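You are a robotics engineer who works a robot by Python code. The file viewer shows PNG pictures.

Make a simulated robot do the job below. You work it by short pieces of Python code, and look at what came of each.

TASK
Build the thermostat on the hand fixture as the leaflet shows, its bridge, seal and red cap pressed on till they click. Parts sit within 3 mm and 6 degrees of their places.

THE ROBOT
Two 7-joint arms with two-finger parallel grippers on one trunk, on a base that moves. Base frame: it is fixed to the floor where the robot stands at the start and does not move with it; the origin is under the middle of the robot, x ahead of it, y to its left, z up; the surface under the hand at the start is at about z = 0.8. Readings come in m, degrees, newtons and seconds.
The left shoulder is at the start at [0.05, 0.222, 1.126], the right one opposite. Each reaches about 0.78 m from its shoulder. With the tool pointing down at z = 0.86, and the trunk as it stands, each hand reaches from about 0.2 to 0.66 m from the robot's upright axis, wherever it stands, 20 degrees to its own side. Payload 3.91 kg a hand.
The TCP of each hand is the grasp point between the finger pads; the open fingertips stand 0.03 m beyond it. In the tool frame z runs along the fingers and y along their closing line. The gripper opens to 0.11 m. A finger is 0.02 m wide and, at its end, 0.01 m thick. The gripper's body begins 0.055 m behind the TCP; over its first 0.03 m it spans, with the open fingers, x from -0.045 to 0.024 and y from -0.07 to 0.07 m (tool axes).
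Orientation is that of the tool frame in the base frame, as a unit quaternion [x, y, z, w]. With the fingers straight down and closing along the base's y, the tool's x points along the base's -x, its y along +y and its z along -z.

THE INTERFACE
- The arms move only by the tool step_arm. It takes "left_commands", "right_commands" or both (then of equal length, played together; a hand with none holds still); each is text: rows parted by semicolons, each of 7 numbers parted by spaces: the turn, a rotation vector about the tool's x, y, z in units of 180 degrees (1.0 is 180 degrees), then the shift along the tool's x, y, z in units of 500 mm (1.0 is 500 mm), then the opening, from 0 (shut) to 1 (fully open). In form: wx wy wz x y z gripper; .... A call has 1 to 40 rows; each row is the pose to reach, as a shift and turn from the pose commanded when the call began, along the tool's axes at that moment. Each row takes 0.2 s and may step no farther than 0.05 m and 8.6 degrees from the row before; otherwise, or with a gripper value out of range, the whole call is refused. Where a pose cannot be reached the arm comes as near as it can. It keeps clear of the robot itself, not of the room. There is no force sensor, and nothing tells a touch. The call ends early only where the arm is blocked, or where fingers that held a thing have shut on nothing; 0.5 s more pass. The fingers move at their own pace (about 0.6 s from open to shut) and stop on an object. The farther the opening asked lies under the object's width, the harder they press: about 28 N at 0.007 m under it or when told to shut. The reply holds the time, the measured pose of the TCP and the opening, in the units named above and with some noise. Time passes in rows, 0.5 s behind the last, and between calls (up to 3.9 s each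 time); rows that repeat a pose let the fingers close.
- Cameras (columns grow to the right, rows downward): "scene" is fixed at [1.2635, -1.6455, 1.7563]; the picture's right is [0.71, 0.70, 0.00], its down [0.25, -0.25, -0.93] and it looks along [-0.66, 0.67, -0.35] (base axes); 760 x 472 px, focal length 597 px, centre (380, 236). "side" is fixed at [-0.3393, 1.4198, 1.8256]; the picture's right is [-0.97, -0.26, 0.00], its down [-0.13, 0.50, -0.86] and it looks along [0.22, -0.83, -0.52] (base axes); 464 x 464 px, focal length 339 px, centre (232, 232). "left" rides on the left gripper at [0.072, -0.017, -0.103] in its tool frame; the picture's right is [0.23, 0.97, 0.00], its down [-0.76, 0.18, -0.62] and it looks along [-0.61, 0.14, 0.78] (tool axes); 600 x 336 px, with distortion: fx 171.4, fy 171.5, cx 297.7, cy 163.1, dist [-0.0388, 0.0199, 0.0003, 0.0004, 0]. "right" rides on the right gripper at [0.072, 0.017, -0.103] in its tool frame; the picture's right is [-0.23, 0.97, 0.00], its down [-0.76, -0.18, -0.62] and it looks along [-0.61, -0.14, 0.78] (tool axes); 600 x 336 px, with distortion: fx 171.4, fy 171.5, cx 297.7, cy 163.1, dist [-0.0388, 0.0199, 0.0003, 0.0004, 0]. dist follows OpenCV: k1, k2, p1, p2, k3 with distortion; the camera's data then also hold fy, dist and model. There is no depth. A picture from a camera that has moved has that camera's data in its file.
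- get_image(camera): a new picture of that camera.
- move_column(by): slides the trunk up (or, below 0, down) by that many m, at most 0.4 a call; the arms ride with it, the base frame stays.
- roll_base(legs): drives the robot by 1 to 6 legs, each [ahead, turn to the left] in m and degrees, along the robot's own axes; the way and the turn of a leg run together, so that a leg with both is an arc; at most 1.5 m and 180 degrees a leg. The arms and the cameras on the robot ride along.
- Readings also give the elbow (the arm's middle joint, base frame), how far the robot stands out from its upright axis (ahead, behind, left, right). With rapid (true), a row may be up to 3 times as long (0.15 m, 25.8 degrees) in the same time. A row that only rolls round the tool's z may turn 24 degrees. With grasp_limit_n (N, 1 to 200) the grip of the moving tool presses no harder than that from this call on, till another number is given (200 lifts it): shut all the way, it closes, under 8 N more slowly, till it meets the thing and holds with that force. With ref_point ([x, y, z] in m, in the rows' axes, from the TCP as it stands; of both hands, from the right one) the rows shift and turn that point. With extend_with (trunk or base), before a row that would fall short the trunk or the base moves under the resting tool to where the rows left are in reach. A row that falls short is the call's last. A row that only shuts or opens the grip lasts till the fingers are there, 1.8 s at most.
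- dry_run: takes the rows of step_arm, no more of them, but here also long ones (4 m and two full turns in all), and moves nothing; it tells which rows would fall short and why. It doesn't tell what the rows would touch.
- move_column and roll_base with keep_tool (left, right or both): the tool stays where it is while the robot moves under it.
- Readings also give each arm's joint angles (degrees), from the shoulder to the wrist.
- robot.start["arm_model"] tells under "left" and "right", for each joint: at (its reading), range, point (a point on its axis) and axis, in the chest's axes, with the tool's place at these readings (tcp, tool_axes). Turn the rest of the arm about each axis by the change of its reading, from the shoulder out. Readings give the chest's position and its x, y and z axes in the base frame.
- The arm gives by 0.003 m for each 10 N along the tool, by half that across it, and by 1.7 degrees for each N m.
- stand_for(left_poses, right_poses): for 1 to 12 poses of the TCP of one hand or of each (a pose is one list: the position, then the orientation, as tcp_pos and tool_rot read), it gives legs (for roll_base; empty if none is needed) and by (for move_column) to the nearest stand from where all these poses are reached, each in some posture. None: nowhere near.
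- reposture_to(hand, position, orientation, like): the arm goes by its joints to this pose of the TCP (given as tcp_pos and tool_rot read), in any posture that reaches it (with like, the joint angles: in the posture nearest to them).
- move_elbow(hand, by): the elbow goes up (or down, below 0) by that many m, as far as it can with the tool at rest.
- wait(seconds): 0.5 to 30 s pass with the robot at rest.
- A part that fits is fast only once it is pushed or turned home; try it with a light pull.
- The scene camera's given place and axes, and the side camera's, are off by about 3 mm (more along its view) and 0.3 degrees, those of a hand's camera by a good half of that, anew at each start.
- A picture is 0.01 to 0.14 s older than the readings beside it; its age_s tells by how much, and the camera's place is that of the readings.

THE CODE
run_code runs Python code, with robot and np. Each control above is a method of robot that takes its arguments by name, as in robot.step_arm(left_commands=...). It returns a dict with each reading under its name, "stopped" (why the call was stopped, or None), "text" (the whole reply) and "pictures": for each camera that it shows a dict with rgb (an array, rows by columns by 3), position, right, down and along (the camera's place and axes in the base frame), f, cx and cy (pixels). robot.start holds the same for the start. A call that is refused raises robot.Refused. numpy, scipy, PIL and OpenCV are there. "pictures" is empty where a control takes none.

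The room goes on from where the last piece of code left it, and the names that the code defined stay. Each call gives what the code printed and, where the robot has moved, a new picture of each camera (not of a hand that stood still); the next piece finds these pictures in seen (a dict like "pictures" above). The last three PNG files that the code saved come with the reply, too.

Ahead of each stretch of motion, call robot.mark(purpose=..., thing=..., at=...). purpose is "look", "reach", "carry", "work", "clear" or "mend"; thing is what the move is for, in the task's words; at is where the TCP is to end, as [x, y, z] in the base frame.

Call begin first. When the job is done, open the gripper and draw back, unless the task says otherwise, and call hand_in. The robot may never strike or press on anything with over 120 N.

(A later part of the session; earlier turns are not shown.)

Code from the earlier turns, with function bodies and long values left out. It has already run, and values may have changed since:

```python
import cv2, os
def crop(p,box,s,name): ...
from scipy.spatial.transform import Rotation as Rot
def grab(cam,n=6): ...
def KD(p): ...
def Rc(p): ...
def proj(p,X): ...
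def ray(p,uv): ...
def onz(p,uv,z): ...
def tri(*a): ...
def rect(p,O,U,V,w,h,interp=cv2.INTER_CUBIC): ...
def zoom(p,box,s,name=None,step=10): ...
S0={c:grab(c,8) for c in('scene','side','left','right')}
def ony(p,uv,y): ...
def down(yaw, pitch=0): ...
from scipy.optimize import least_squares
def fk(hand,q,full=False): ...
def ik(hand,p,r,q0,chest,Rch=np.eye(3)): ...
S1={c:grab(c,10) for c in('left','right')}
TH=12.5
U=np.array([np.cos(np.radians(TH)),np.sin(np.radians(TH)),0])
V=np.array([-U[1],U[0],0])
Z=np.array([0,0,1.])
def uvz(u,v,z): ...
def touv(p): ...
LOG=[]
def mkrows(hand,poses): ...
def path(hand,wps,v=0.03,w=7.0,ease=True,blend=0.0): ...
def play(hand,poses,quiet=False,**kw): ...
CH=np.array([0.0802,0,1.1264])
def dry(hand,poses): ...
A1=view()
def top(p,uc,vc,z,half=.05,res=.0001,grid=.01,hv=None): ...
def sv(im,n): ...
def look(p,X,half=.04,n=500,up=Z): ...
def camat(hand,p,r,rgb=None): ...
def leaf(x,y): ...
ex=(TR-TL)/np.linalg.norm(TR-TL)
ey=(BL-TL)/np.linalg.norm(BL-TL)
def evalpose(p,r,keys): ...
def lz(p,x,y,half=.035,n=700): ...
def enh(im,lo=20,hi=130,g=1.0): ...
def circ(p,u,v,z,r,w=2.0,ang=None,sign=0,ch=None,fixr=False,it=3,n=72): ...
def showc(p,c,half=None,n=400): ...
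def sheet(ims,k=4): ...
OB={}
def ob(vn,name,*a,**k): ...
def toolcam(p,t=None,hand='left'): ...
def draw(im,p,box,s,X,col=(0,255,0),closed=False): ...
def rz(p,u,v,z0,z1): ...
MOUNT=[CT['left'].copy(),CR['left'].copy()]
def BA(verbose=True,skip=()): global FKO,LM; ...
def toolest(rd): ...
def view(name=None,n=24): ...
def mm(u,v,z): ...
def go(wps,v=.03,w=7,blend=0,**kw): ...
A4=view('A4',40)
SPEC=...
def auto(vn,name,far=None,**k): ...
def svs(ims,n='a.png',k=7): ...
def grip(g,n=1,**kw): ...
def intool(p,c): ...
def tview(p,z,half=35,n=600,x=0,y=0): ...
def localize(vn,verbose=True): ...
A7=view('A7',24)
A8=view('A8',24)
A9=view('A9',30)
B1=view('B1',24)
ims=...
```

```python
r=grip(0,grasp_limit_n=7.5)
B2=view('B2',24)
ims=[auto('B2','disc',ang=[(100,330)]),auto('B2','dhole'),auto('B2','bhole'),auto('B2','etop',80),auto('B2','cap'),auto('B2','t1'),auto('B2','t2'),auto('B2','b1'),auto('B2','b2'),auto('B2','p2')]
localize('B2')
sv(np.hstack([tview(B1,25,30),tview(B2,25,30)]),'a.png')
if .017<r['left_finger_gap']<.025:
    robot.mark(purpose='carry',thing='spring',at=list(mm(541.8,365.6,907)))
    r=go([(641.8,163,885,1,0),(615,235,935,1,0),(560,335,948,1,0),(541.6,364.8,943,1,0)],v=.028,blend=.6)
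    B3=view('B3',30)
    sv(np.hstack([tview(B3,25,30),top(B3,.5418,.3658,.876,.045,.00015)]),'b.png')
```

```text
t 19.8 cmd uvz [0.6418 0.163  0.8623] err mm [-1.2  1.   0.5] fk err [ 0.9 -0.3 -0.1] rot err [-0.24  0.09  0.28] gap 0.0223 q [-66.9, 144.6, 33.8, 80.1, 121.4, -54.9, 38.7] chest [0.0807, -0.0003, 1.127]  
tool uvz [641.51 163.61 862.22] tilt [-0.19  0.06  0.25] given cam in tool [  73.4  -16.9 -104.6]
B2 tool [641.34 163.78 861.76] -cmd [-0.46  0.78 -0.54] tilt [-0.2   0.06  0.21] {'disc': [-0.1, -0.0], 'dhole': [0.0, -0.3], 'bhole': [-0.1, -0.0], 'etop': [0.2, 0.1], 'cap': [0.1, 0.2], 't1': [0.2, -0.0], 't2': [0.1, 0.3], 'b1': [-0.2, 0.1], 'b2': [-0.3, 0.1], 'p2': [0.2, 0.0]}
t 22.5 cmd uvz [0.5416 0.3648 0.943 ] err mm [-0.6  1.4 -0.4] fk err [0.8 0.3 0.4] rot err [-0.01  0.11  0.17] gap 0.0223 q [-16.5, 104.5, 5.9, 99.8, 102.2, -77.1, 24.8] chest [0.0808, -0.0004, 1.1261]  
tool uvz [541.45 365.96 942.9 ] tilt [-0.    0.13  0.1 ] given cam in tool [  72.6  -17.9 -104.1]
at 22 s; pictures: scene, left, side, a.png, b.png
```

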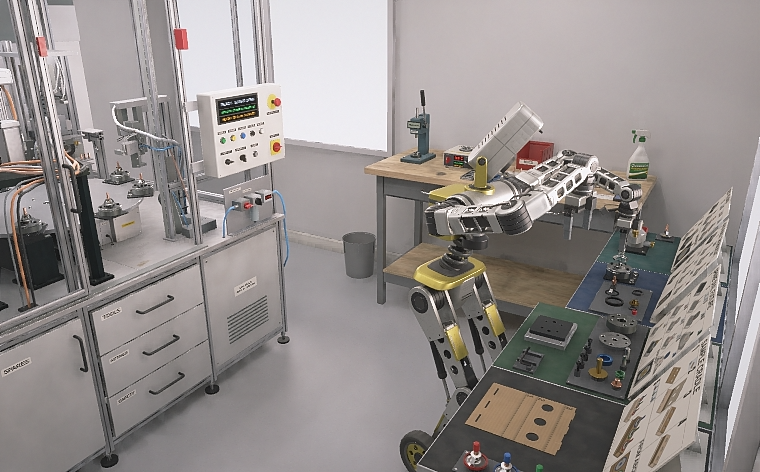

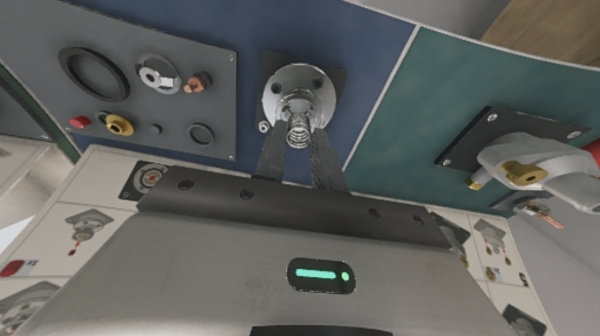

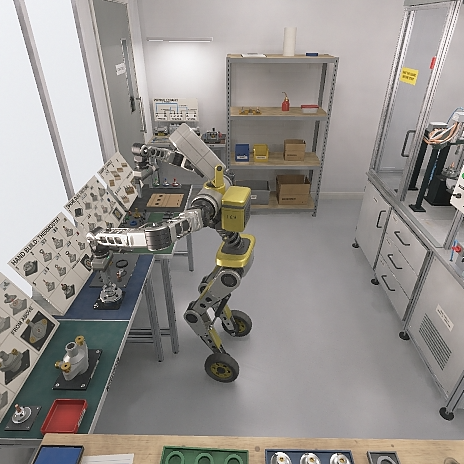

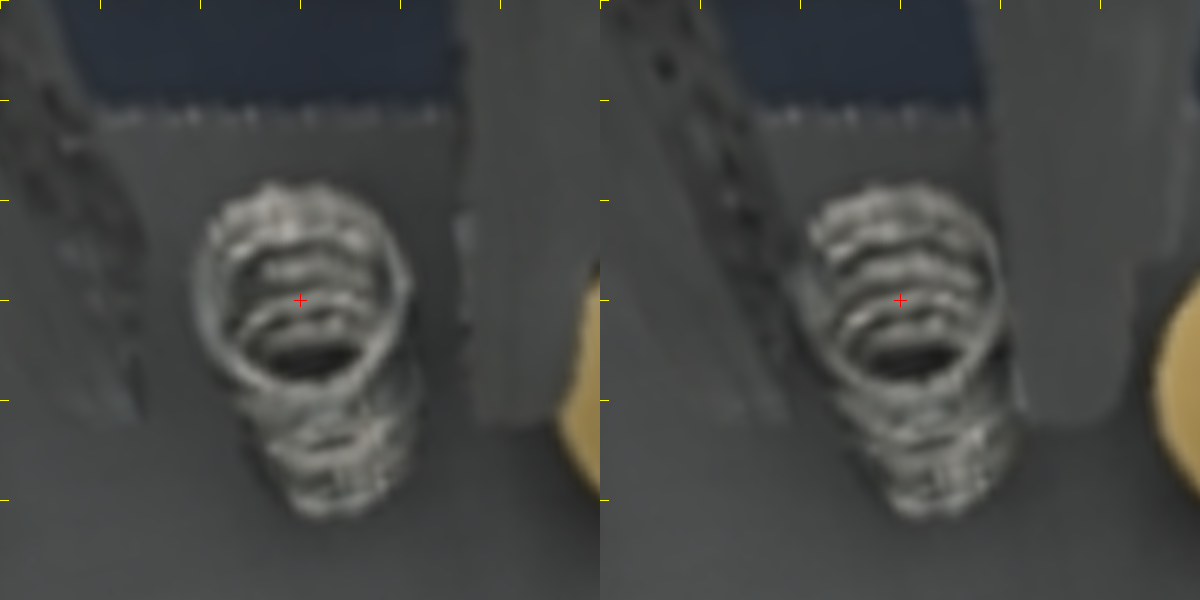

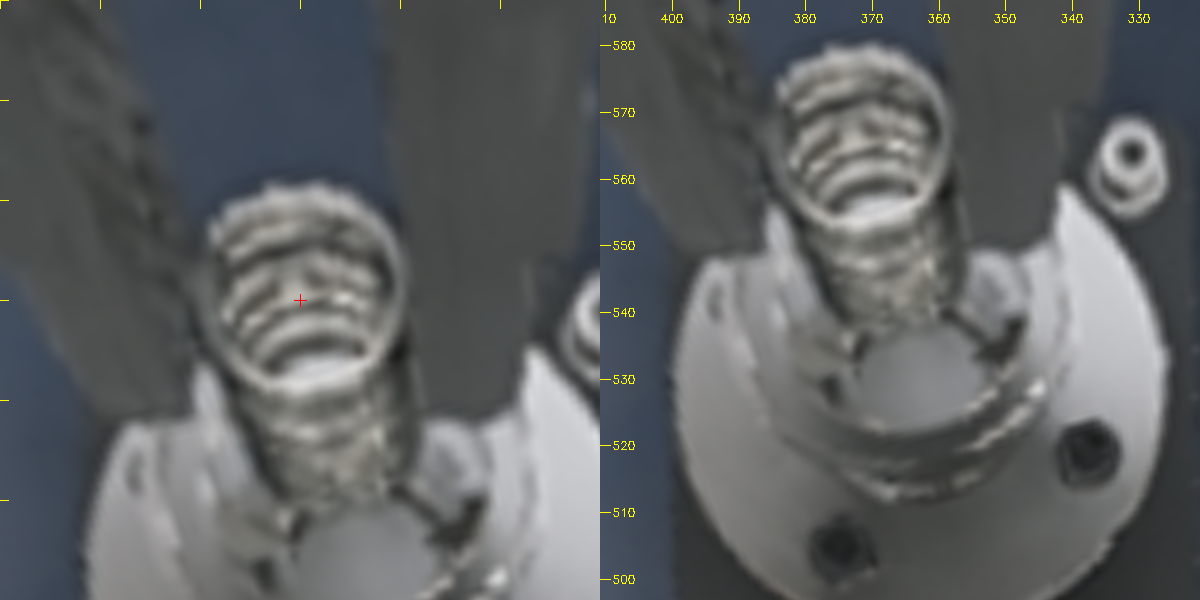

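```python
def fixobs(vn,names=('bhole','etop','dhole','seal','cap')):
    ims=[auto(vn,'s3'),auto(vn,'s4')]
    for n in names: ims.append(auto(vn,n,80) if n in('etop','seal') else auto(vn,n))
    return ims
ims=fixobs('B3')+[auto('B3','fixtop',ang=[(80,130),(230,300)]),auto('B3','b2'),auto('B3','t1')]
localize('B3')
r=go([(541.5,365.0,907.8,1,0)],v=.008)
B4=view('B4',40)
ims+=fixobs('B4')+[auto('B4','fixtop',ang=[(90,130),(230,290)])]
svs(ims,k=7)
localize('B4')
sv(np.hstack([top(B4,.5418,.3658,.876,.035,.0001),top(A8,.5418,.3658,.876,.035,.0001)]),'b.png')
```

```text
B3 tool [541.8  365.42 942.75] -cmd [ 0.2   0.62 -0.25] tilt [0.04 0.16 0.07] {'s3': [-0.3, 0.2], 's4': [0.1, -0.4], 'bhole': [-0.0, 0.1], 'etop': [-0.2, 0.2], 'dhole': [0.1, -0.1], 'seal': [0.0, -0.1], 'cap': [0.0, -0.1], 'fixtop': [-0.0, 0.1], 'b2': [-0.0, -0.1], 't1': [0.1, 0.1]}
t 24.1 cmd uvz [0.5415 0.365  0.9078] err mm [-2.2 -0.3 -0.2] fk err [-0.7 -0.6 -0.2] rot err [-0.01  0.11  0.17] gap 0.0223 q [-23.2, 104.1, 6.6, 100.0, 100.4, -71.3, 25.6] chest [0.0806, -0.0003, 1.1261]  
tool uvz [539.86 364.98 907.39] tilt [0.03 0.15 0.16] given cam in tool [  71.9  -17.5 -103.7]
B4 tool [539.95 364.77 907.21] -cmd [-1.55 -0.23 -0.59] tilt [0.14 0.12 0.1 ] {'s3': [0.2, -0.5], 's4': [0.0, -0.3], 'bhole': [-0.0, -0.1], 'etop': [-0.2, 0.0], 'dhole': [-0.2, -0.1], 'seal': [0.3, -0.1], 'cap': [0.0, 0.3], 'fixtop': [-0.0, 0.3]}
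at 24 s; pictures: scene, left, side, a.png, b.png
```

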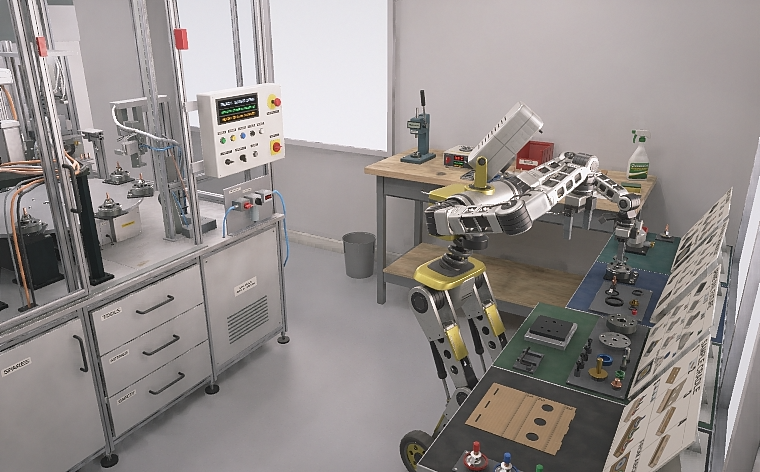

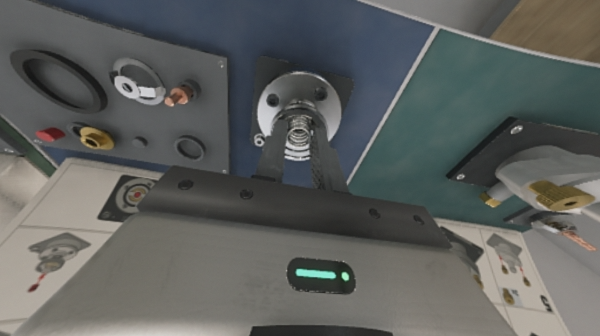

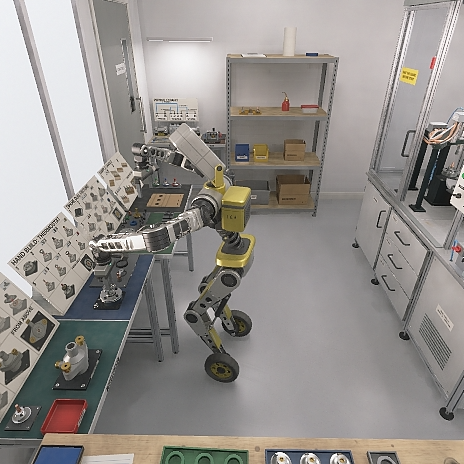

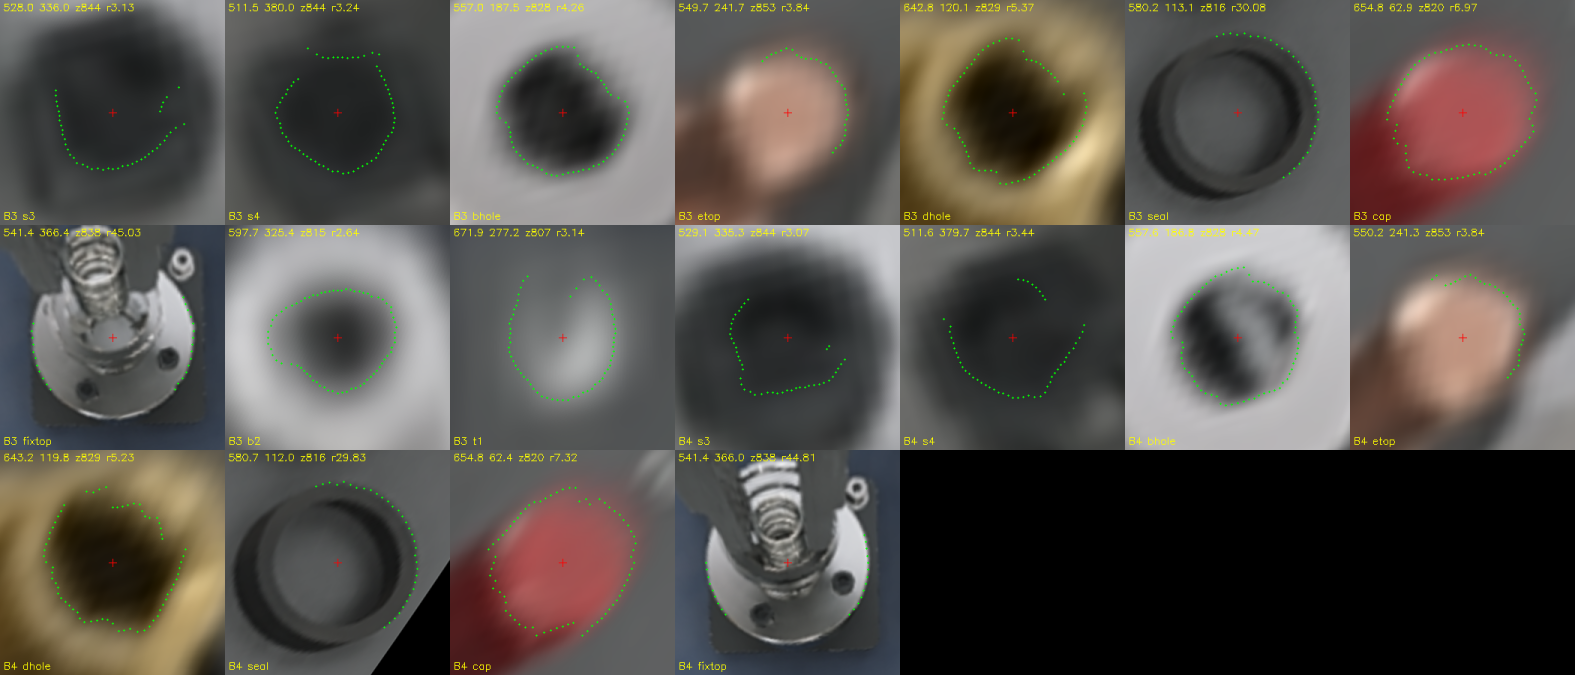

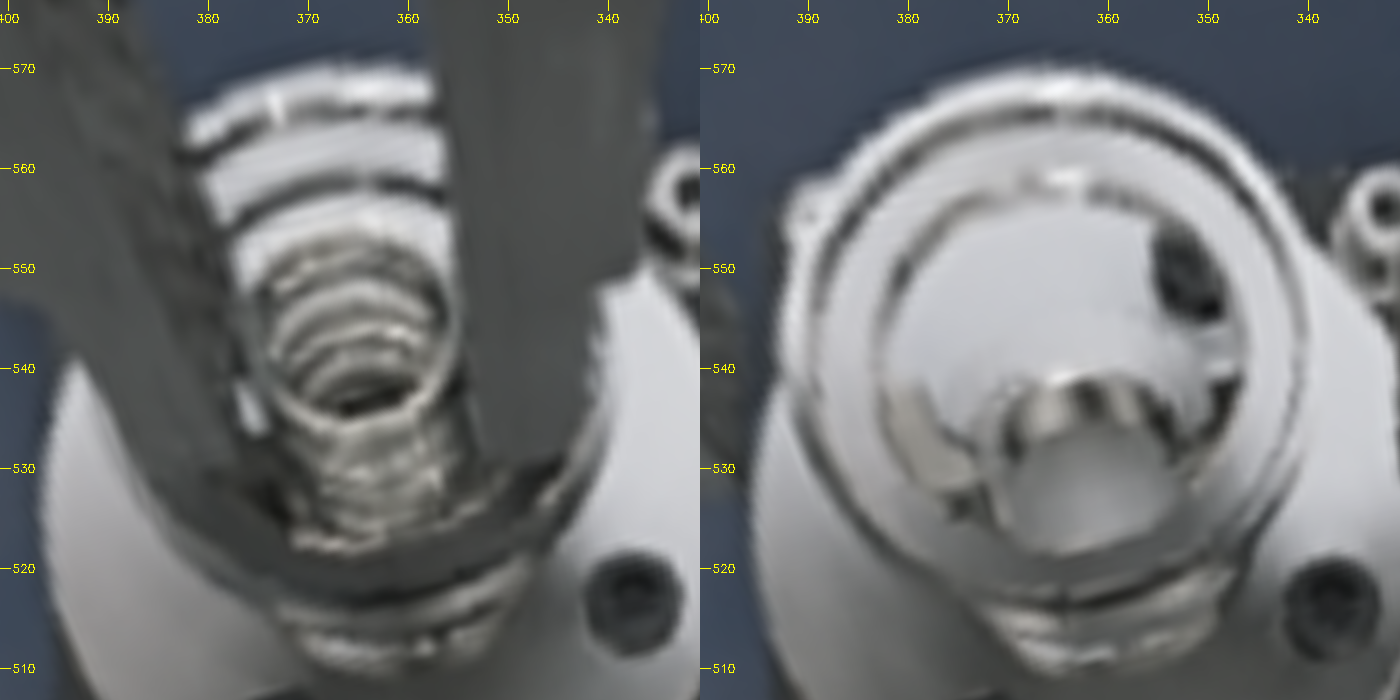

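```python
r=go([(542.9,365.7,908.1,1,0)],v=.008)
B5=view('B5',40)
ims=fixobs('B5')+[auto('B5','fixtop',ang=[(90,130),(230,290)]),auto('B5','b2')]
localize('B5')
sv(np.hstack([top(B5,.5418,.3658,.877,.035,.0001),tview(B5,25,35,700)]),'b.png')
for p in(B4,B5):
    c=circ(p,542,365.4,877,27.1,w=1.5,sign=-1,ang=[(-12,35)],fixr=True);print({k:c[k] for k in 'uvr'})
```

```text
t 24.7 cmd uvz [0.5429 0.3657 0.9081] err mm [-0.5 -0.5 -0.6] fk err [-0.7 -0.2 -0.2] rot err [0.1  0.13 0.17] gap 0.0223 q [-23.8, 104.4, 7.0, 99.5, 100.8, -71.2, 25.2] chest [0.0807, -0.0003, 1.1261]  
tool uvz [541.8  365.81 907.57] tilt [0.08 0.18 0.15] given cam in tool [  73.7  -17.6 -104.2]
B5 tool [541.75 365.77 907.32] -cmd [-1.15  0.07 -0.78] tilt [0.13 0.16 0.07] {'s3': [-0.3, -0.4], 's4': [0.1, -0.4], 'bhole': [0.1, 0.1], 'etop': [-0.3, -0.2], 'dhole': [-0.1, 0.0], 'seal': [0.2, -0.1], 'cap': [-0.3, -0.2], 'fixtop': [0.1, 0.3], 'b2': [-0.2, -0.3]}
{'u': np.float64(542.2488412911298), 'v': np.float64(365.7431101031027), 'r': 27.1}
{'u': np.float64(541.716788060763), 'v': np.float64(365.0163345480333), 'r': 27.1}
at 25 s; pictures: scene, side, b.png
```

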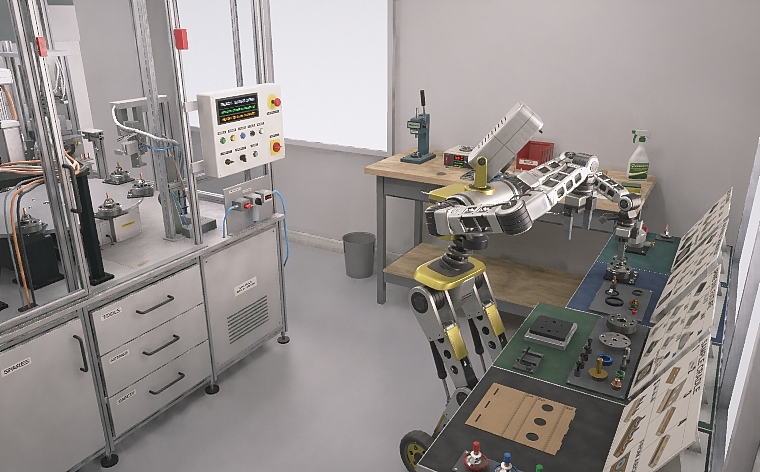

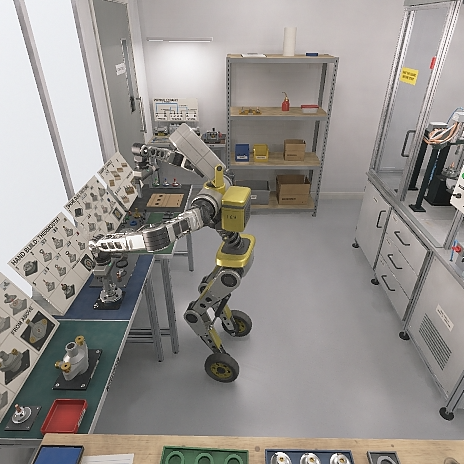

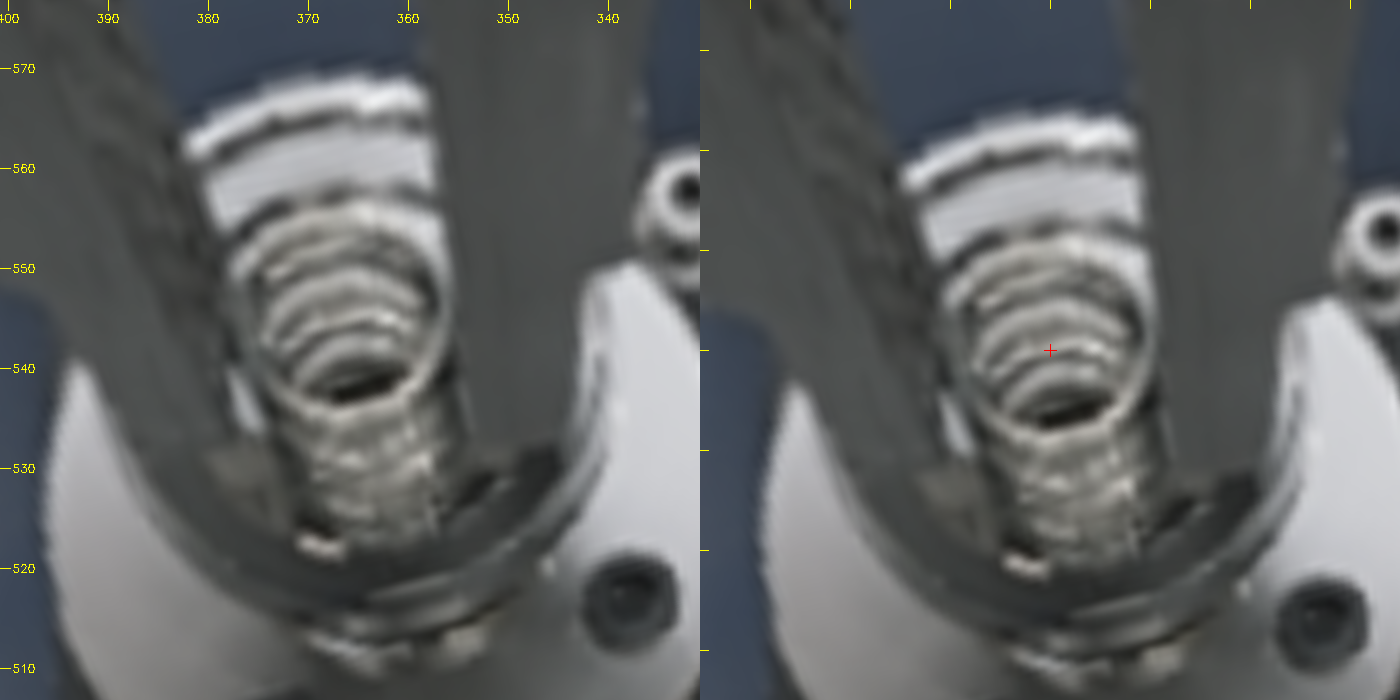

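```python
robot.mark(purpose='clear',thing='spring',at=list(mm(542,365.7,925)))
r=grip(.25)
B6=view('B6',40)
ims=fixobs('B6')+[auto('B6','fixtop',ang=[(90,130),(230,290)]),auto('B6','b2')]
localize('B6')
def ring(u,v,z,r,n=48):
    a=np.linspace(0,2*np.pi,n+1);return ((u+r*np.cos(a))[:,None]*U+(v+r*np.sin(a))[:,None]*V+z*Z)/1000
def topo(p,u,v,z,half=35,n=700,rings=()):
    res=2*half/n;im=top(p,u/1000,v/1000,z/1000,half/1000,res/1000).copy()
    for rg in rings:
        X=touv(ring(*rg))*1000;c=touv(p['position'])*1000;f=(c[2]-z)/(c[2]-X[:,2]);Y=c[:2]+(X[:,:2]-c[:2])*f[:,None]
        for y in Y: cv2.circle(im,(int(round((v+half-y[1])/res)),int(round((u+half-y[0])/res))),1,(0,255,0),-1)
    return im
sv(np.hstack([topo(B6,542,365.5,869),topo(B6,542,365.5,869,rings=[(542,365.5,869,11),(542,365.5,877,27)])]),'b.png')
```

```text
t 25.3 cmd uvz [0.5429 0.3657 0.9081] err mm [-0.4 -0.6 -0.5] fk err [-0.3 -0.5  0.3] rot err [0.1  0.13 0.17] gap 0.0273 q [-23.8, 104.4, 7.1, 99.5, 100.8, -71.2, 25.2] chest [0.0807, -0.0003, 1.1261]  
tool uvz [542.11 365.64 907.93] tilt [0.06 0.13 0.14] given cam in tool [  73.7  -17.4 -103.9]
B6 tool [541.85 365.74 907.57] -cmd [-1.05  0.04 -0.53] tilt [0.15 0.14 0.08] {'s3': [-0.2, -0.1], 's4': [0.1, -0.2], 'bhole': [0.1, 0.0], 'etop': [-0.3, -0.0], 'dhole': [-0.2, -0.0], 'seal': [0.1, -0.2], 'cap': [0.2, 0.2], 'fixtop': [0.1, 0.3], 'b2': [-0.1, -0.3]}
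at 25 s; pictures: scene, left, side, b.png
```

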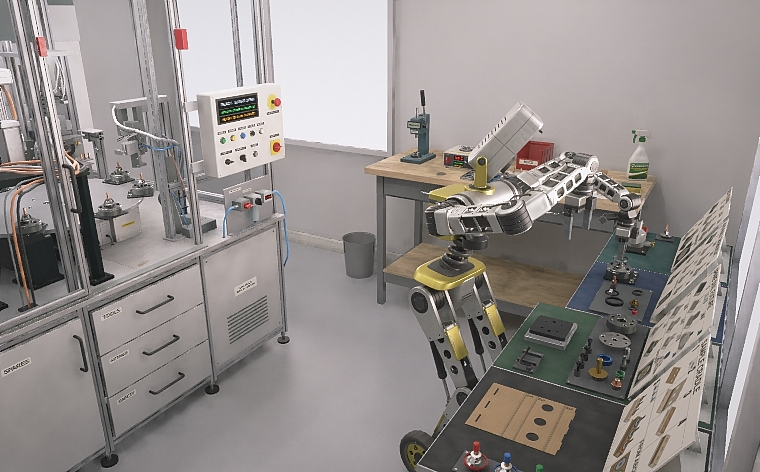

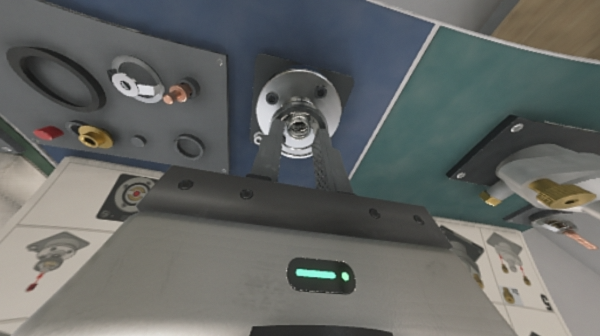

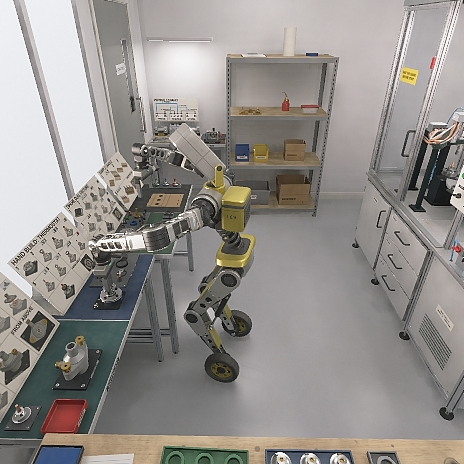

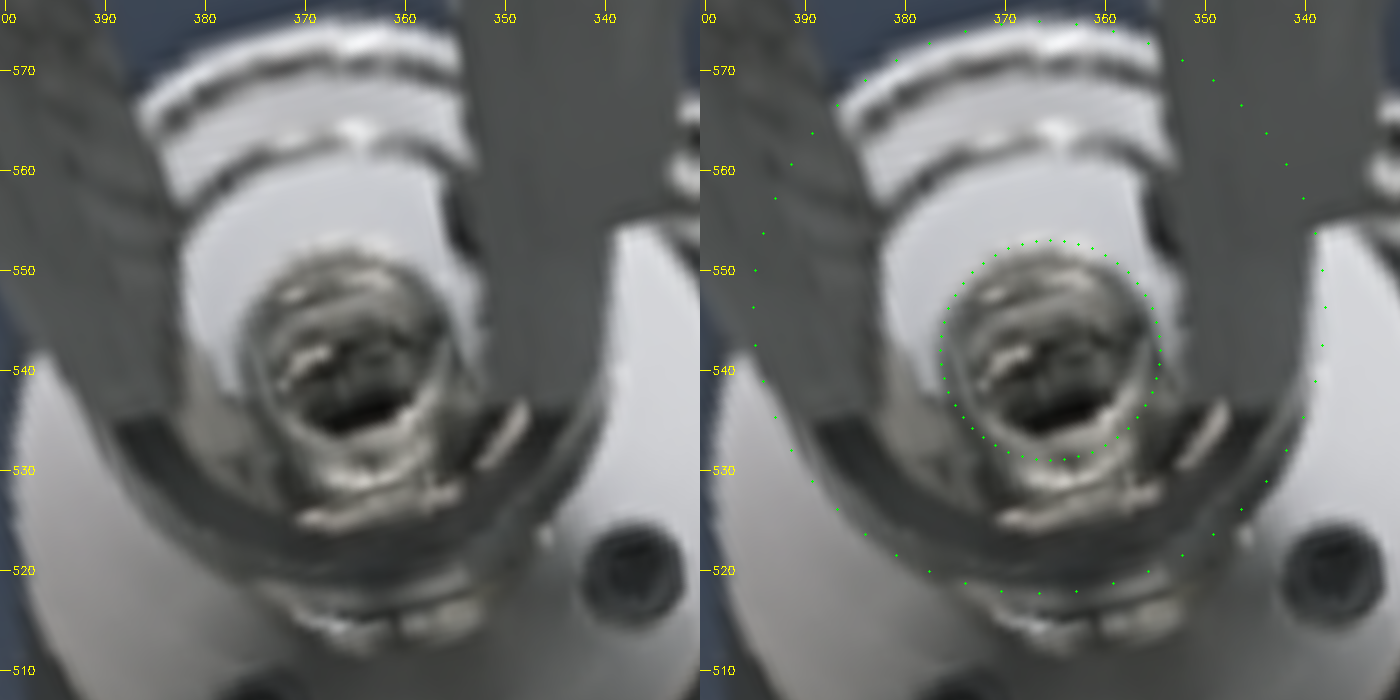

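```python
robot.mark(purpose='reach',thing='brass valve disc',at=list(mm(642.3,120.2,853)))
r=go([(542.9,365.7,922,1,.25),(590,250,922,1,.27),(642.3,119.8,890,1,.28),(642.3,119.8,868,1,.28)],v=.03,blend=.6)
C1=view('C1',30)
ims=[auto('C1','disc',ang=[(110,240)],fixr=True),auto('C1','dhole'),auto('C1','bhole'),auto('C1','etop',80),auto('C1','cap'),auto('C1','t1'),auto('C1','t2'),auto('C1','b2'),auto('C1','p2')]
localize('C1')
sv(np.hstack([topo(C1,642.3,120.2,828.7,25,600,[(642.3,120.2,828.7,9)]),look(A7,mm(642.3,120.2,818),.025,600)]),'b.png')
sv(np.hstack([rect(p,leaf(.7,.1),ex*.00025,ey*.00025,520,800) for p in(B3,A1,S1['right'])]),'a.png')
```

```text
t 28.0 cmd uvz [0.6423 0.1198 0.868 ] err mm [-3.1  6.  17.3] fk err [-3.3  5.3 18. ] rot err [-0.11 -0.01  0.17] gap 0.0301 q [-66.5, 146.7, 39.5, 81.0, 119.3, -59.4, 44.3] chest [0.0805, -0.0003, 1.1266]  
tool uvz [638.63 125.78 885.54] tilt [-0.13  0.1   0.2 ] given cam in tool [  73.5  -18.5 -105.1]
C1 tool [638.42 125.93 885.96] -cmd [-3.88  6.13 17.96] tilt [-0.17  0.08  0.17] {'disc': [-0.1, 0.1], 'dhole': [0.2, -0.0], 'bhole': [0.0, -0.1], 'etop': [0.1, -0.1], 'cap': [-0.6, 0.0], 't1': [0.0, 0.2], 't2': [0.4, 0.2], 'b2': [0.0, 0.1], 'p2': [-0.6, 0.0]}
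at 28 s; pictures: scene, left, side, b.png, a.png
```

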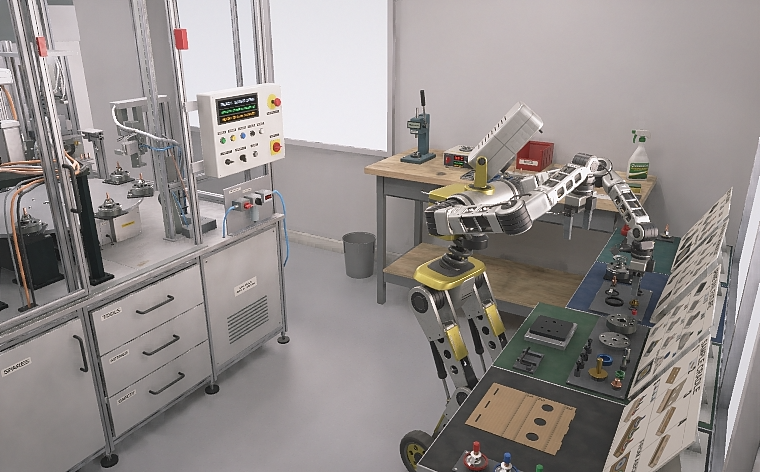

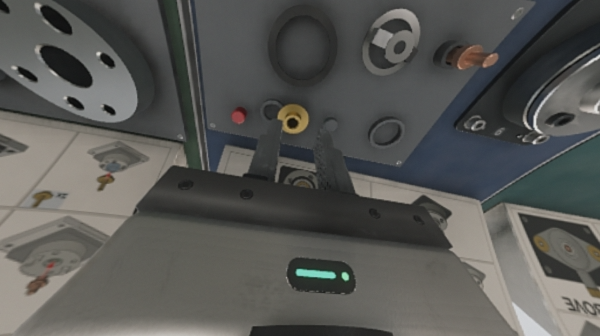

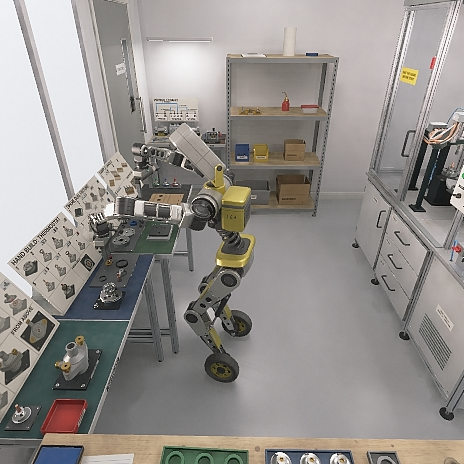

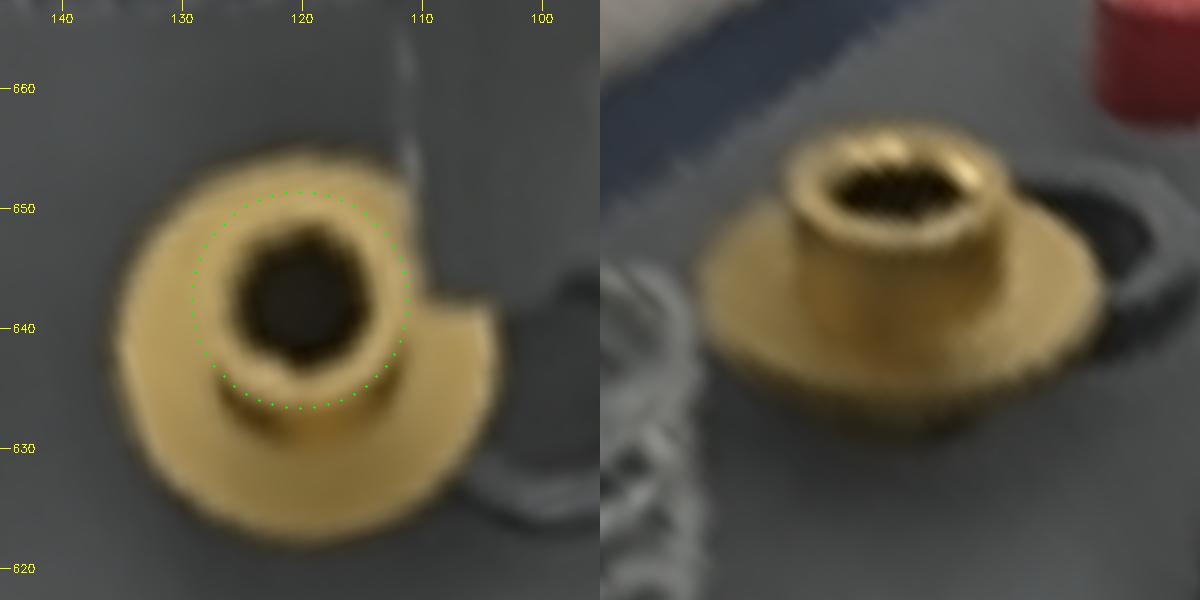

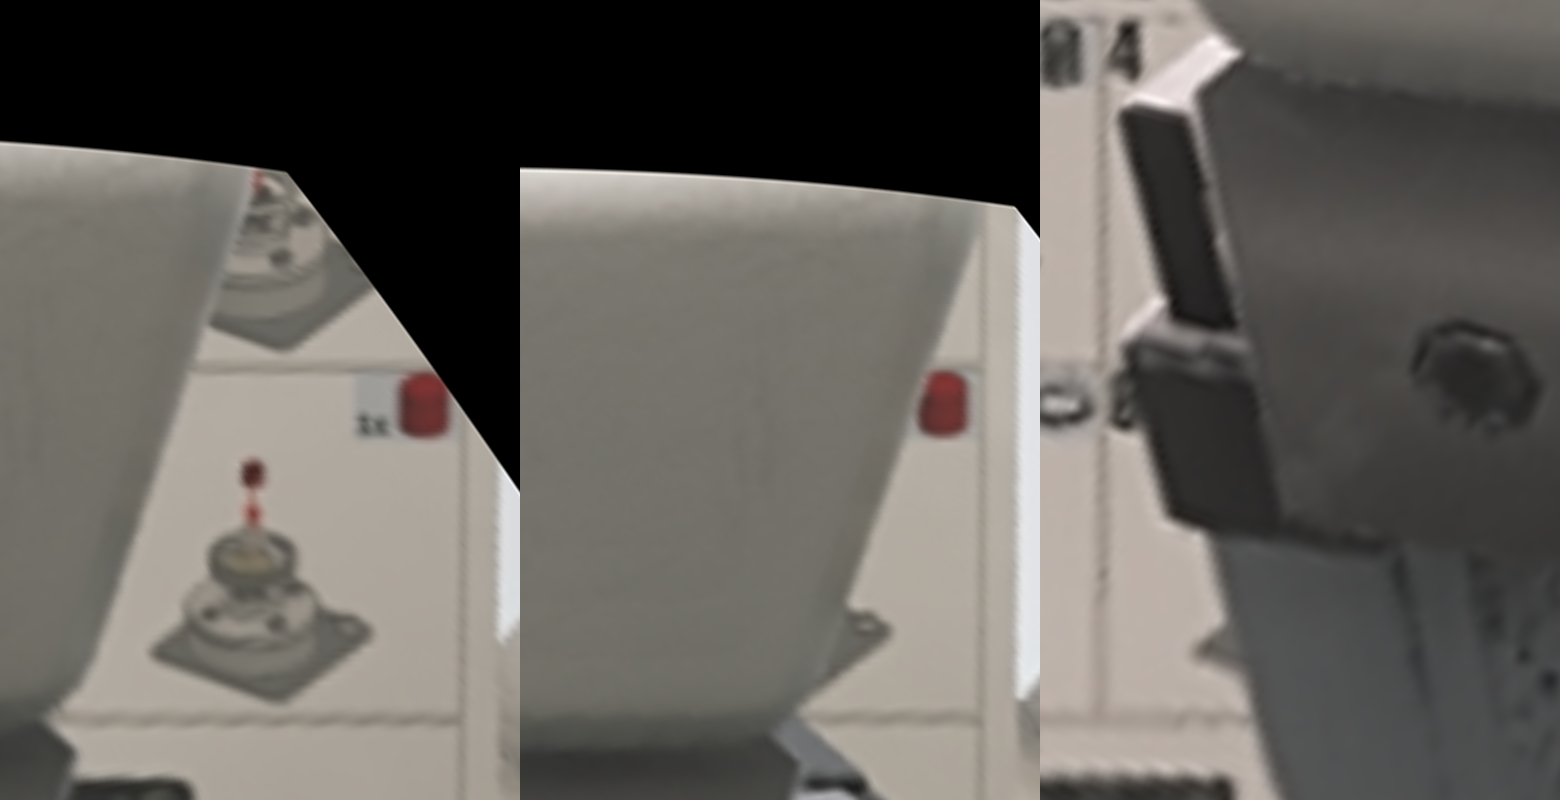

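```python
print(LOG[-1]['r']['text'])
def ike(p,r,q0,ez,chest=CH):
    pl=np.array(p)-chest
    def f(q):
        a,b,js=fk('left',q,1);return np.r_[(a-pl)*1000,(b*r.inv()).as_rotvec()*300,(js[3][2]+chest[2]-ez)*300,(q-q0)*.002]
    s=least_squares(f,q0);return s.x,np.linalg.norm(s.fun[:7])
q=np.array(LOG[-1]['r']['left_joint angles']);tp,tr=C1['tool']
e0=fk('left',q,1)[2][3]+CH;print(e0)
for ez in np.arange(e0[2],.98,-.02):
    q,e=ike(tp,tr,q,ez);print(round(ez,3),q.round(0),round(e,1),(fk('left',q,1)[2][3]+CH).round(2))
q=np.array(LOG[-1]['r']['left_joint angles'])
for ez in np.arange(e0[2],1.3,.02):
    q,e=ike(tp,tr,q,ez);print(round(ez,3),q.round(0),round(e,1),(fk('left',q,1)[2][3]+CH).round(2))
```

```text
time: 28.0
left_tcp_pos: [0.5968, 0.2612, 0.8853]
left_tool_rot: [-0.119, 0.993, -0.001, 0.0]
left_finger_gap: 0.0301
left_joint angles: [-66.5, 146.7, 39.5, 81.0, 119.3, -59.4, 44.3]
left_elbow: [0.3673, 0.374, 1.2144]
left hand out of reach, approached as far as the arm can: row 11 (row 11: joint 1, 2 at its end (1 is at the shoulder); short by 0.009 m and 0.0 degrees)
right_tcp_pos: [0.4845, 0.0067, 1.1381]
right_tool_rot: [0.0, 1.0, -0.001, 0.0]
right_finger_gap: 0.1101
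right_joint angles: [105.0, 8.6, -69.9, 82.5, -77.1, 113.4, -100.8]
right_elbow: [0.4142, -0.2464, 1.2132]
left joints allow a turn about the tool's z of: [210.0, -120.0]
trunk travel left (down, up): [-0.368, 0.114]
robot x, y, heading: [0.0821, 0.0004, 0.0]
stands out: [0.565, 0.293, 0.449, 0.314]
chest position: [0.0805, -0.0003, 1.1266]
chest axes: [[1.0, 0.0009, 0.0002], [-0.0009, 1.0, 0.0], [-0.0002, 0.0, 1.0]]
[0.3709 0.3749 1.2142]
1.214 [-66. 146.  40.  81. 119. -59.  44.] 0.0 [0.37 0.38 1.21]
1.194 [-71. 143.  48.  81. 112. -64.  47.] 0.0 [0.37 0.39 1.19]
1.174 [-76. 140.  57.  81. 105. -69.  49.] 0.0 [0.36 0.4  1.17]
1.154 [-81. 138.  66.  81. 100. -73.  50.] 0.0 [0.36 0.41 1.15]
1.134 [-87. 136.  75.  81.  94. -78.  50.] 0.0 [0.36 0.41 1.13]
1.114 [-93. 135.  84.  81.  89. -82.  51.] 0.0 [0.36 0.42 1.11]
1.094 [-99. 135.  94.  81.  85. -87.  50.] 0.0 [0.35 0.42 1.09]
1.074 [-104.  136.  103.   81.   80.  -91.   50.] 0.0 [0.35 0.42 1.07]
1.054 [-110.  137.  112.   81.   74.  -95.   49.] 0.0 [0.35 0.41 1.05]
1.034 [-115.  139.  121.   81.   69. -100.   47.] 0.0 [0.35 0.4  1.03]
1.014 [-120.  142.  130.   81.   63. -104.   45.] 0.0 [0.35 0.39 1.01]
0.994 [-125.  145.  138.   81.   57. -109.   43.] 0.0 [0.35 0.38 0.99]
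1.214 [-66. 146.  40.  81. 119. -59.  44.] 0.0 [0.37 0.38 1.21]
1.234 [-62. 151.  30.  81. 128. -54.  40.] 0.0 [0.37 0.36 1.23]
1.254 [-59. 158.  20.  81. 141. -49.  33.] 0.0 [0.38 0.33 1.25]
1.274 [-56. 172.   2.  81. 172. -43.  14.] 0.0 [0.39 0.26 1.27]
1.294 [-56. 176.  -3.  82. 180. -42.   9.] 5.5 [0.39 0.24 1.28]
at 28 s; pictures: none, as the robot has not moved
```

```python
def margin(p,r,dz):
    ch=CH+[0,0,dz];q=np.array(LOG[-1]['r']['left_joint angles']);best=(-99,None)
    for ez in np.arange(1.26,1.08,-.01)+dz:
        q,e=ike(p,r,q,ez,ch)
        m=min(q[0]+66,147-q[1])
        if e<.5 and m>best[0]: best=(round(m,1),q.round(0))
    return best
for dz in(-.03,-.05,-.07,-.09,-.11):
    print(dz,'disc',margin(mm(642,120,853),down(TH),dz),'cap',margin(mm(654,63,840),down(TH),dz),'seal',margin(mm(580,113,838),down(TH),dz),'bridge',margin(mm(557,187,845),down(TH),dz))
sc=grab('scene',10);sd=grab('side',10)
zoom(sd,(120,240,270,400),6,'a.png');zoom(sc,(380,240,540,472),4.5,'b.png')
sv(np.vstack([zoom(S0['left'],(100,0,420,130),4,None,20),zoom(S1['left'],(100,0,420,130),4,None,20)]),'c.png')
```

```text
-0.03 disc (np.float64(-1.7), array([-68., 147.,  41.,  80., 119., -60.,  43.])) cap (np.float64(-43.5), array([-63., 191., -11.,  71., 200., -48.,   3.])) seal (np.float64(1.9), array([-64., 143.,  38.,  97., 110., -54.,  57.])) bridge (np.float64(12.8), array([-53., 134.,  26., 105., 110., -51.,  51.]))
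-0.05 disc (np.float64(0.0), array([-65., 147.,  41.,  80., 120., -62.,  43.])) cap (np.float64(-7.9), array([-74., 154.,  51.,  72., 116., -66.,  47.])) seal (np.float64(4.2), array([-61., 143.,  39.,  98., 112., -57.,  56.])) bridge (np.float64(14.5), array([-51., 131.,  29., 106., 109., -56.,  51.]))
-0.07 disc (np.float64(1.0), array([-65., 145.,  45.,  81., 117., -66.,  44.])) cap (np.float64(-6.1), array([-72., 153.,  51.,  73., 116., -68.,  47.])) seal (np.float64(5.2), array([-61., 140.,  43.,  98., 111., -61.,  57.])) bridge (np.float64(16.0), array([-50., 129.,  32., 107., 109., -61.,  51.]))
-0.09 disc (np.float64(2.2), array([-63., 145.,  45.,  81., 118., -68.,  44.])) cap (np.float64(-5.8), array([-72., 151.,  56.,  73., 114., -72.,  48.])) seal (np.float64(6.7), array([-58., 140.,  43.,  99., 113., -63.,  56.])) bridge (np.float64(17.4), array([-49., 128.,  35., 107., 109., -65.,  51.]))
-0.11 disc (np.float64(3.7), array([-62., 143.,  50.,  81., 117., -73.,  44.])) cap (np.float64(-4.4), array([-70., 151.,  56.,  73., 115., -74.,  48.])) seal (np.float64(8.4), array([-57., 139.,  47.,  99., 112., -68.,  56.])) bridge (np.float64(19.0), array([-45., 128.,  34., 107., 111., -67.,  50.]))
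at 28 s; pictures: a.png, b.png, c.png
```

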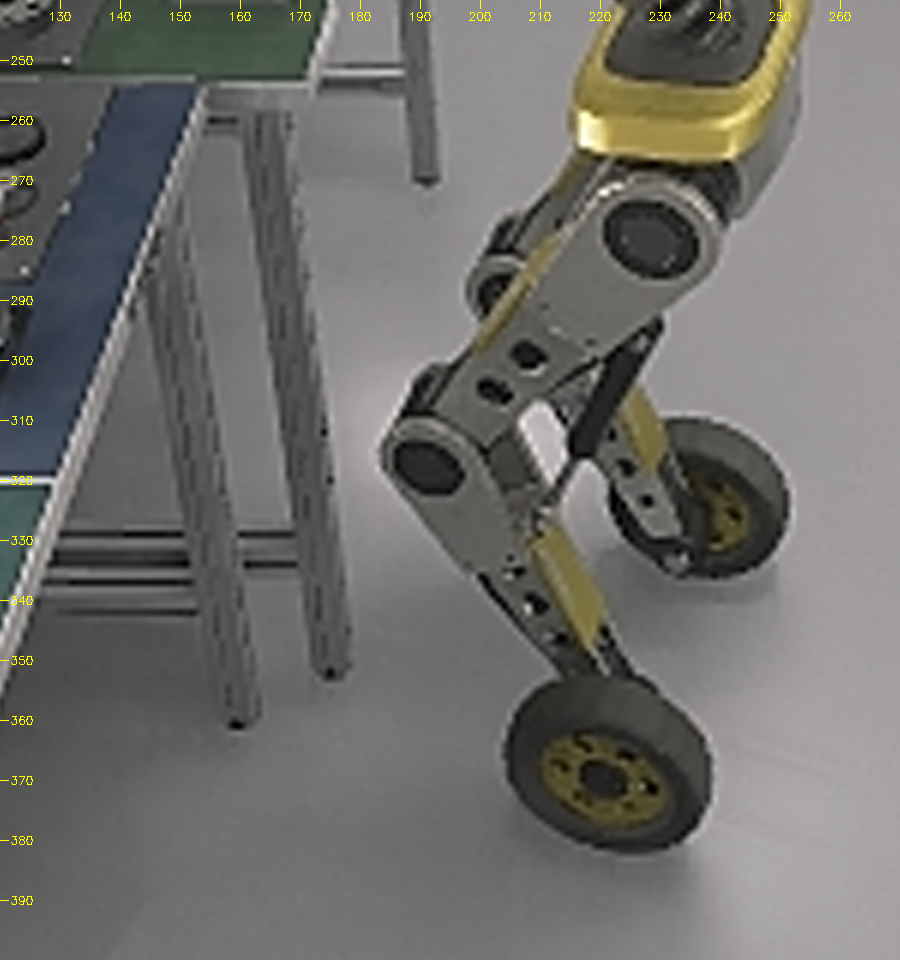

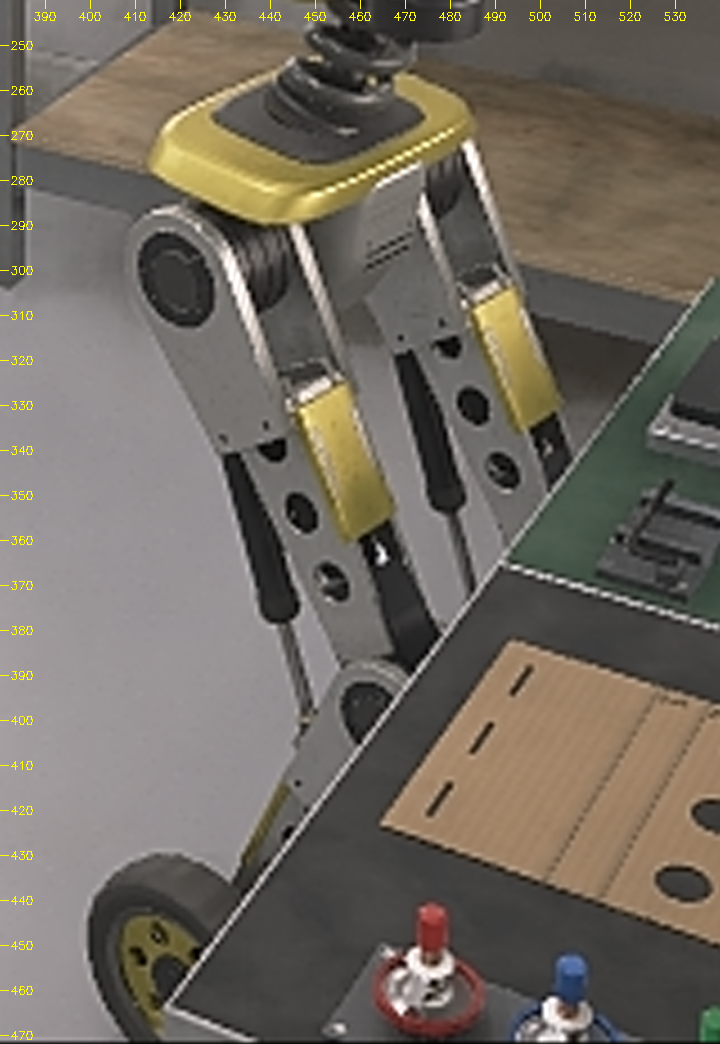

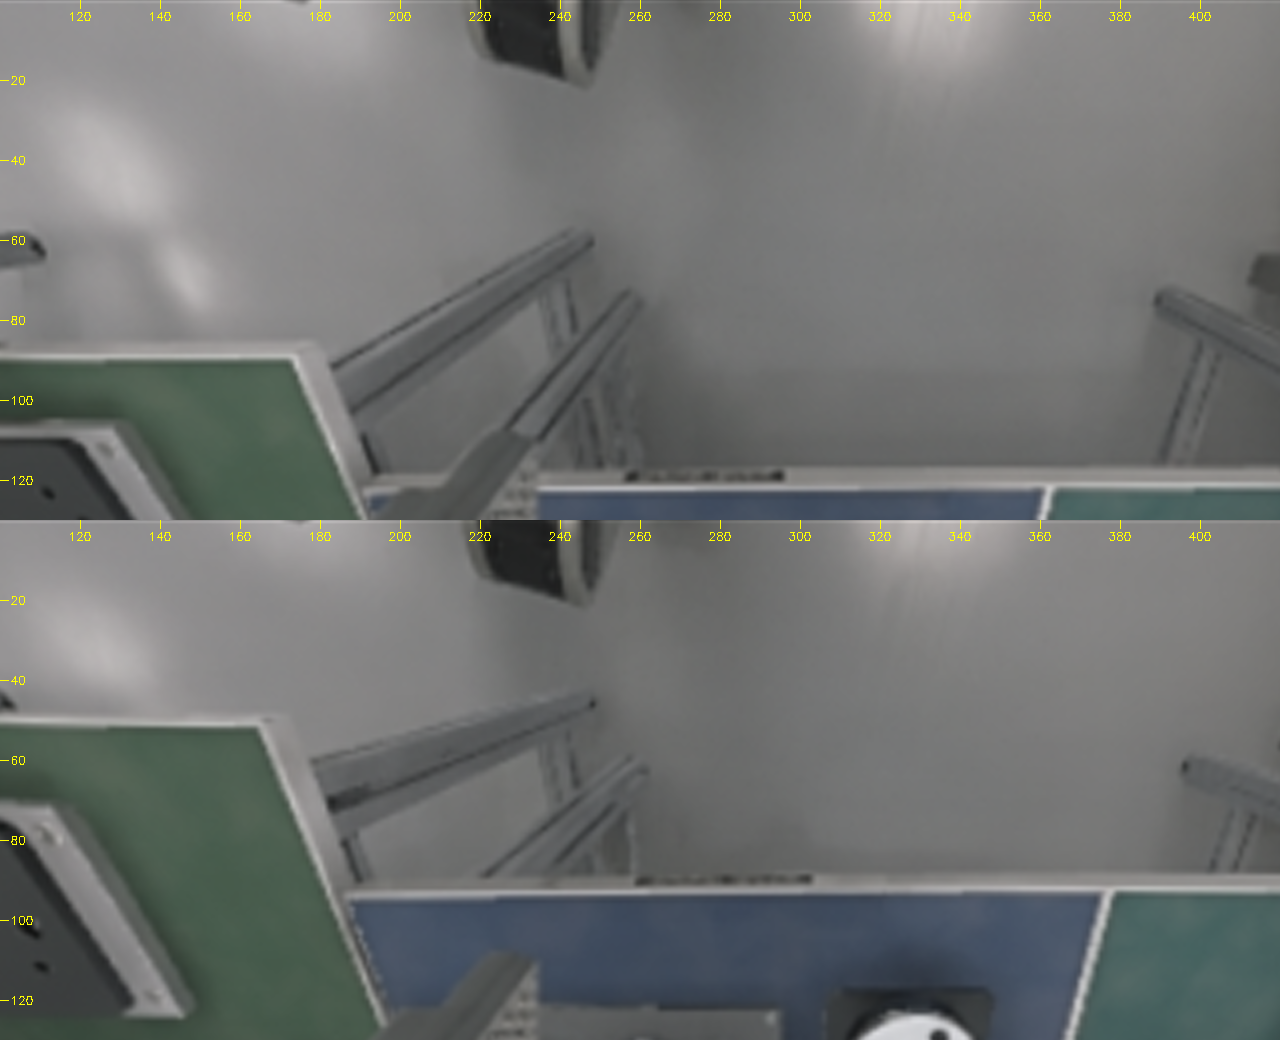

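```python
def margin2(p,r,hd):
    Rz=Rot.from_euler('z',-hd,degrees=True);p=Rz.apply(p-CH)+CH;r=Rz*r
    q=np.array(LOG[-1]['r']['left_joint angles']);out=[]
    for ez in(1.26,1.24,1.22,1.2):
        q,e=ike(p,r,q,ez);out.append(q[:3].round(0).tolist()+[q[5].round(0).item()])
    return out
for hd in(-8,-12,-15):
    print(hd)
    for n,p in dict(disc=(642,120,853),cap=(654,63,840),fix=(542,366,900),fixhi=(542,366,960)).items(): print('  ',n,margin2(mm(*p),down(TH),hd))
```

```text
-8
   disc [[-57.0, 157.0, 5.0, -38.0], [-59.0, 147.0, 17.0, -44.0], [-62.0, 140.0, 27.0, -50.0], [-66.0, 135.0, 36.0, -55.0]]
   cap [[-62.0, 174.0, -3.0, -37.0], [-63.0, 164.0, 9.0, -40.0], [-66.0, 154.0, 23.0, -46.0], [-70.0, 148.0, 34.0, -52.0]]
   fix [[-1.0, 119.0, -34.0, -52.0], [6.0, 114.0, -36.0, -57.0], [14.0, 111.0, -40.0, -62.0], [23.0, 107.0, -45.0, -67.0]]
   fixhi [[-167.0, 61.0, 145.0, -66.0], [-161.0, 65.0, 143.0, -70.0], [-153.0, 69.0, 140.0, -75.0], [-145.0, 72.0, 136.0, -79.0]]
-12
   disc [[-54.0, 148.0, 6.0, -38.0], [-56.0, 140.0, 16.0, -45.0], [-59.0, 134.0, 24.0, -50.0], [-63.0, 129.0, 33.0, -56.0]]
   cap [[-60.0, 170.0, -6.0, -35.0], [-61.0, 154.0, 13.0, -40.0], [-64.0, 146.0, 24.0, -46.0], [-68.0, 141.0, 33.0, -52.0]]
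   fix [[12.0, 120.0, -48.0, -52.0], [21.0, 116.0, -52.0, -57.0], [30.0, 113.0, -57.0, -62.0], [41.0, 111.0, -63.0, -67.0]]
   fixhi [[25.0, 121.0, -48.0, -66.0], [32.0, 118.0, -50.0, -70.0], [40.0, 115.0, -54.0, -75.0], [49.0, 113.0, -59.0, -79.0]]
-15
   disc [[-51.0, 143.0, 4.0, -38.0], [-53.0, 135.0, 13.0, -45.0], [-55.0, 129.0, 21.0, -51.0], [-59.0, 124.0, 29.0, -56.0]]
   cap [[-58.0, 162.0, -3.0, -33.0], [-59.0, 148.0, 13.0, -40.0], [-62.0, 141.0, 23.0, -47.0], [-66.0, 135.0, 32.0, -52.0]]
   fix [[21.0, 121.0, -58.0, -52.0], [30.0, 118.0, -62.0, -57.0], [40.0, 116.0, -67.0, -62.0], [50.0, 115.0, -72.0, -67.0]]
   fixhi [[32.0, 124.0, -56.0, -66.0], [40.0, 121.0, -59.0, -70.0], [48.0, 119.0, -62.0, -75.0], [56.0, 117.0, -66.0, -79.0]]
at 28 s; pictures: none, as the robot has not moved
```

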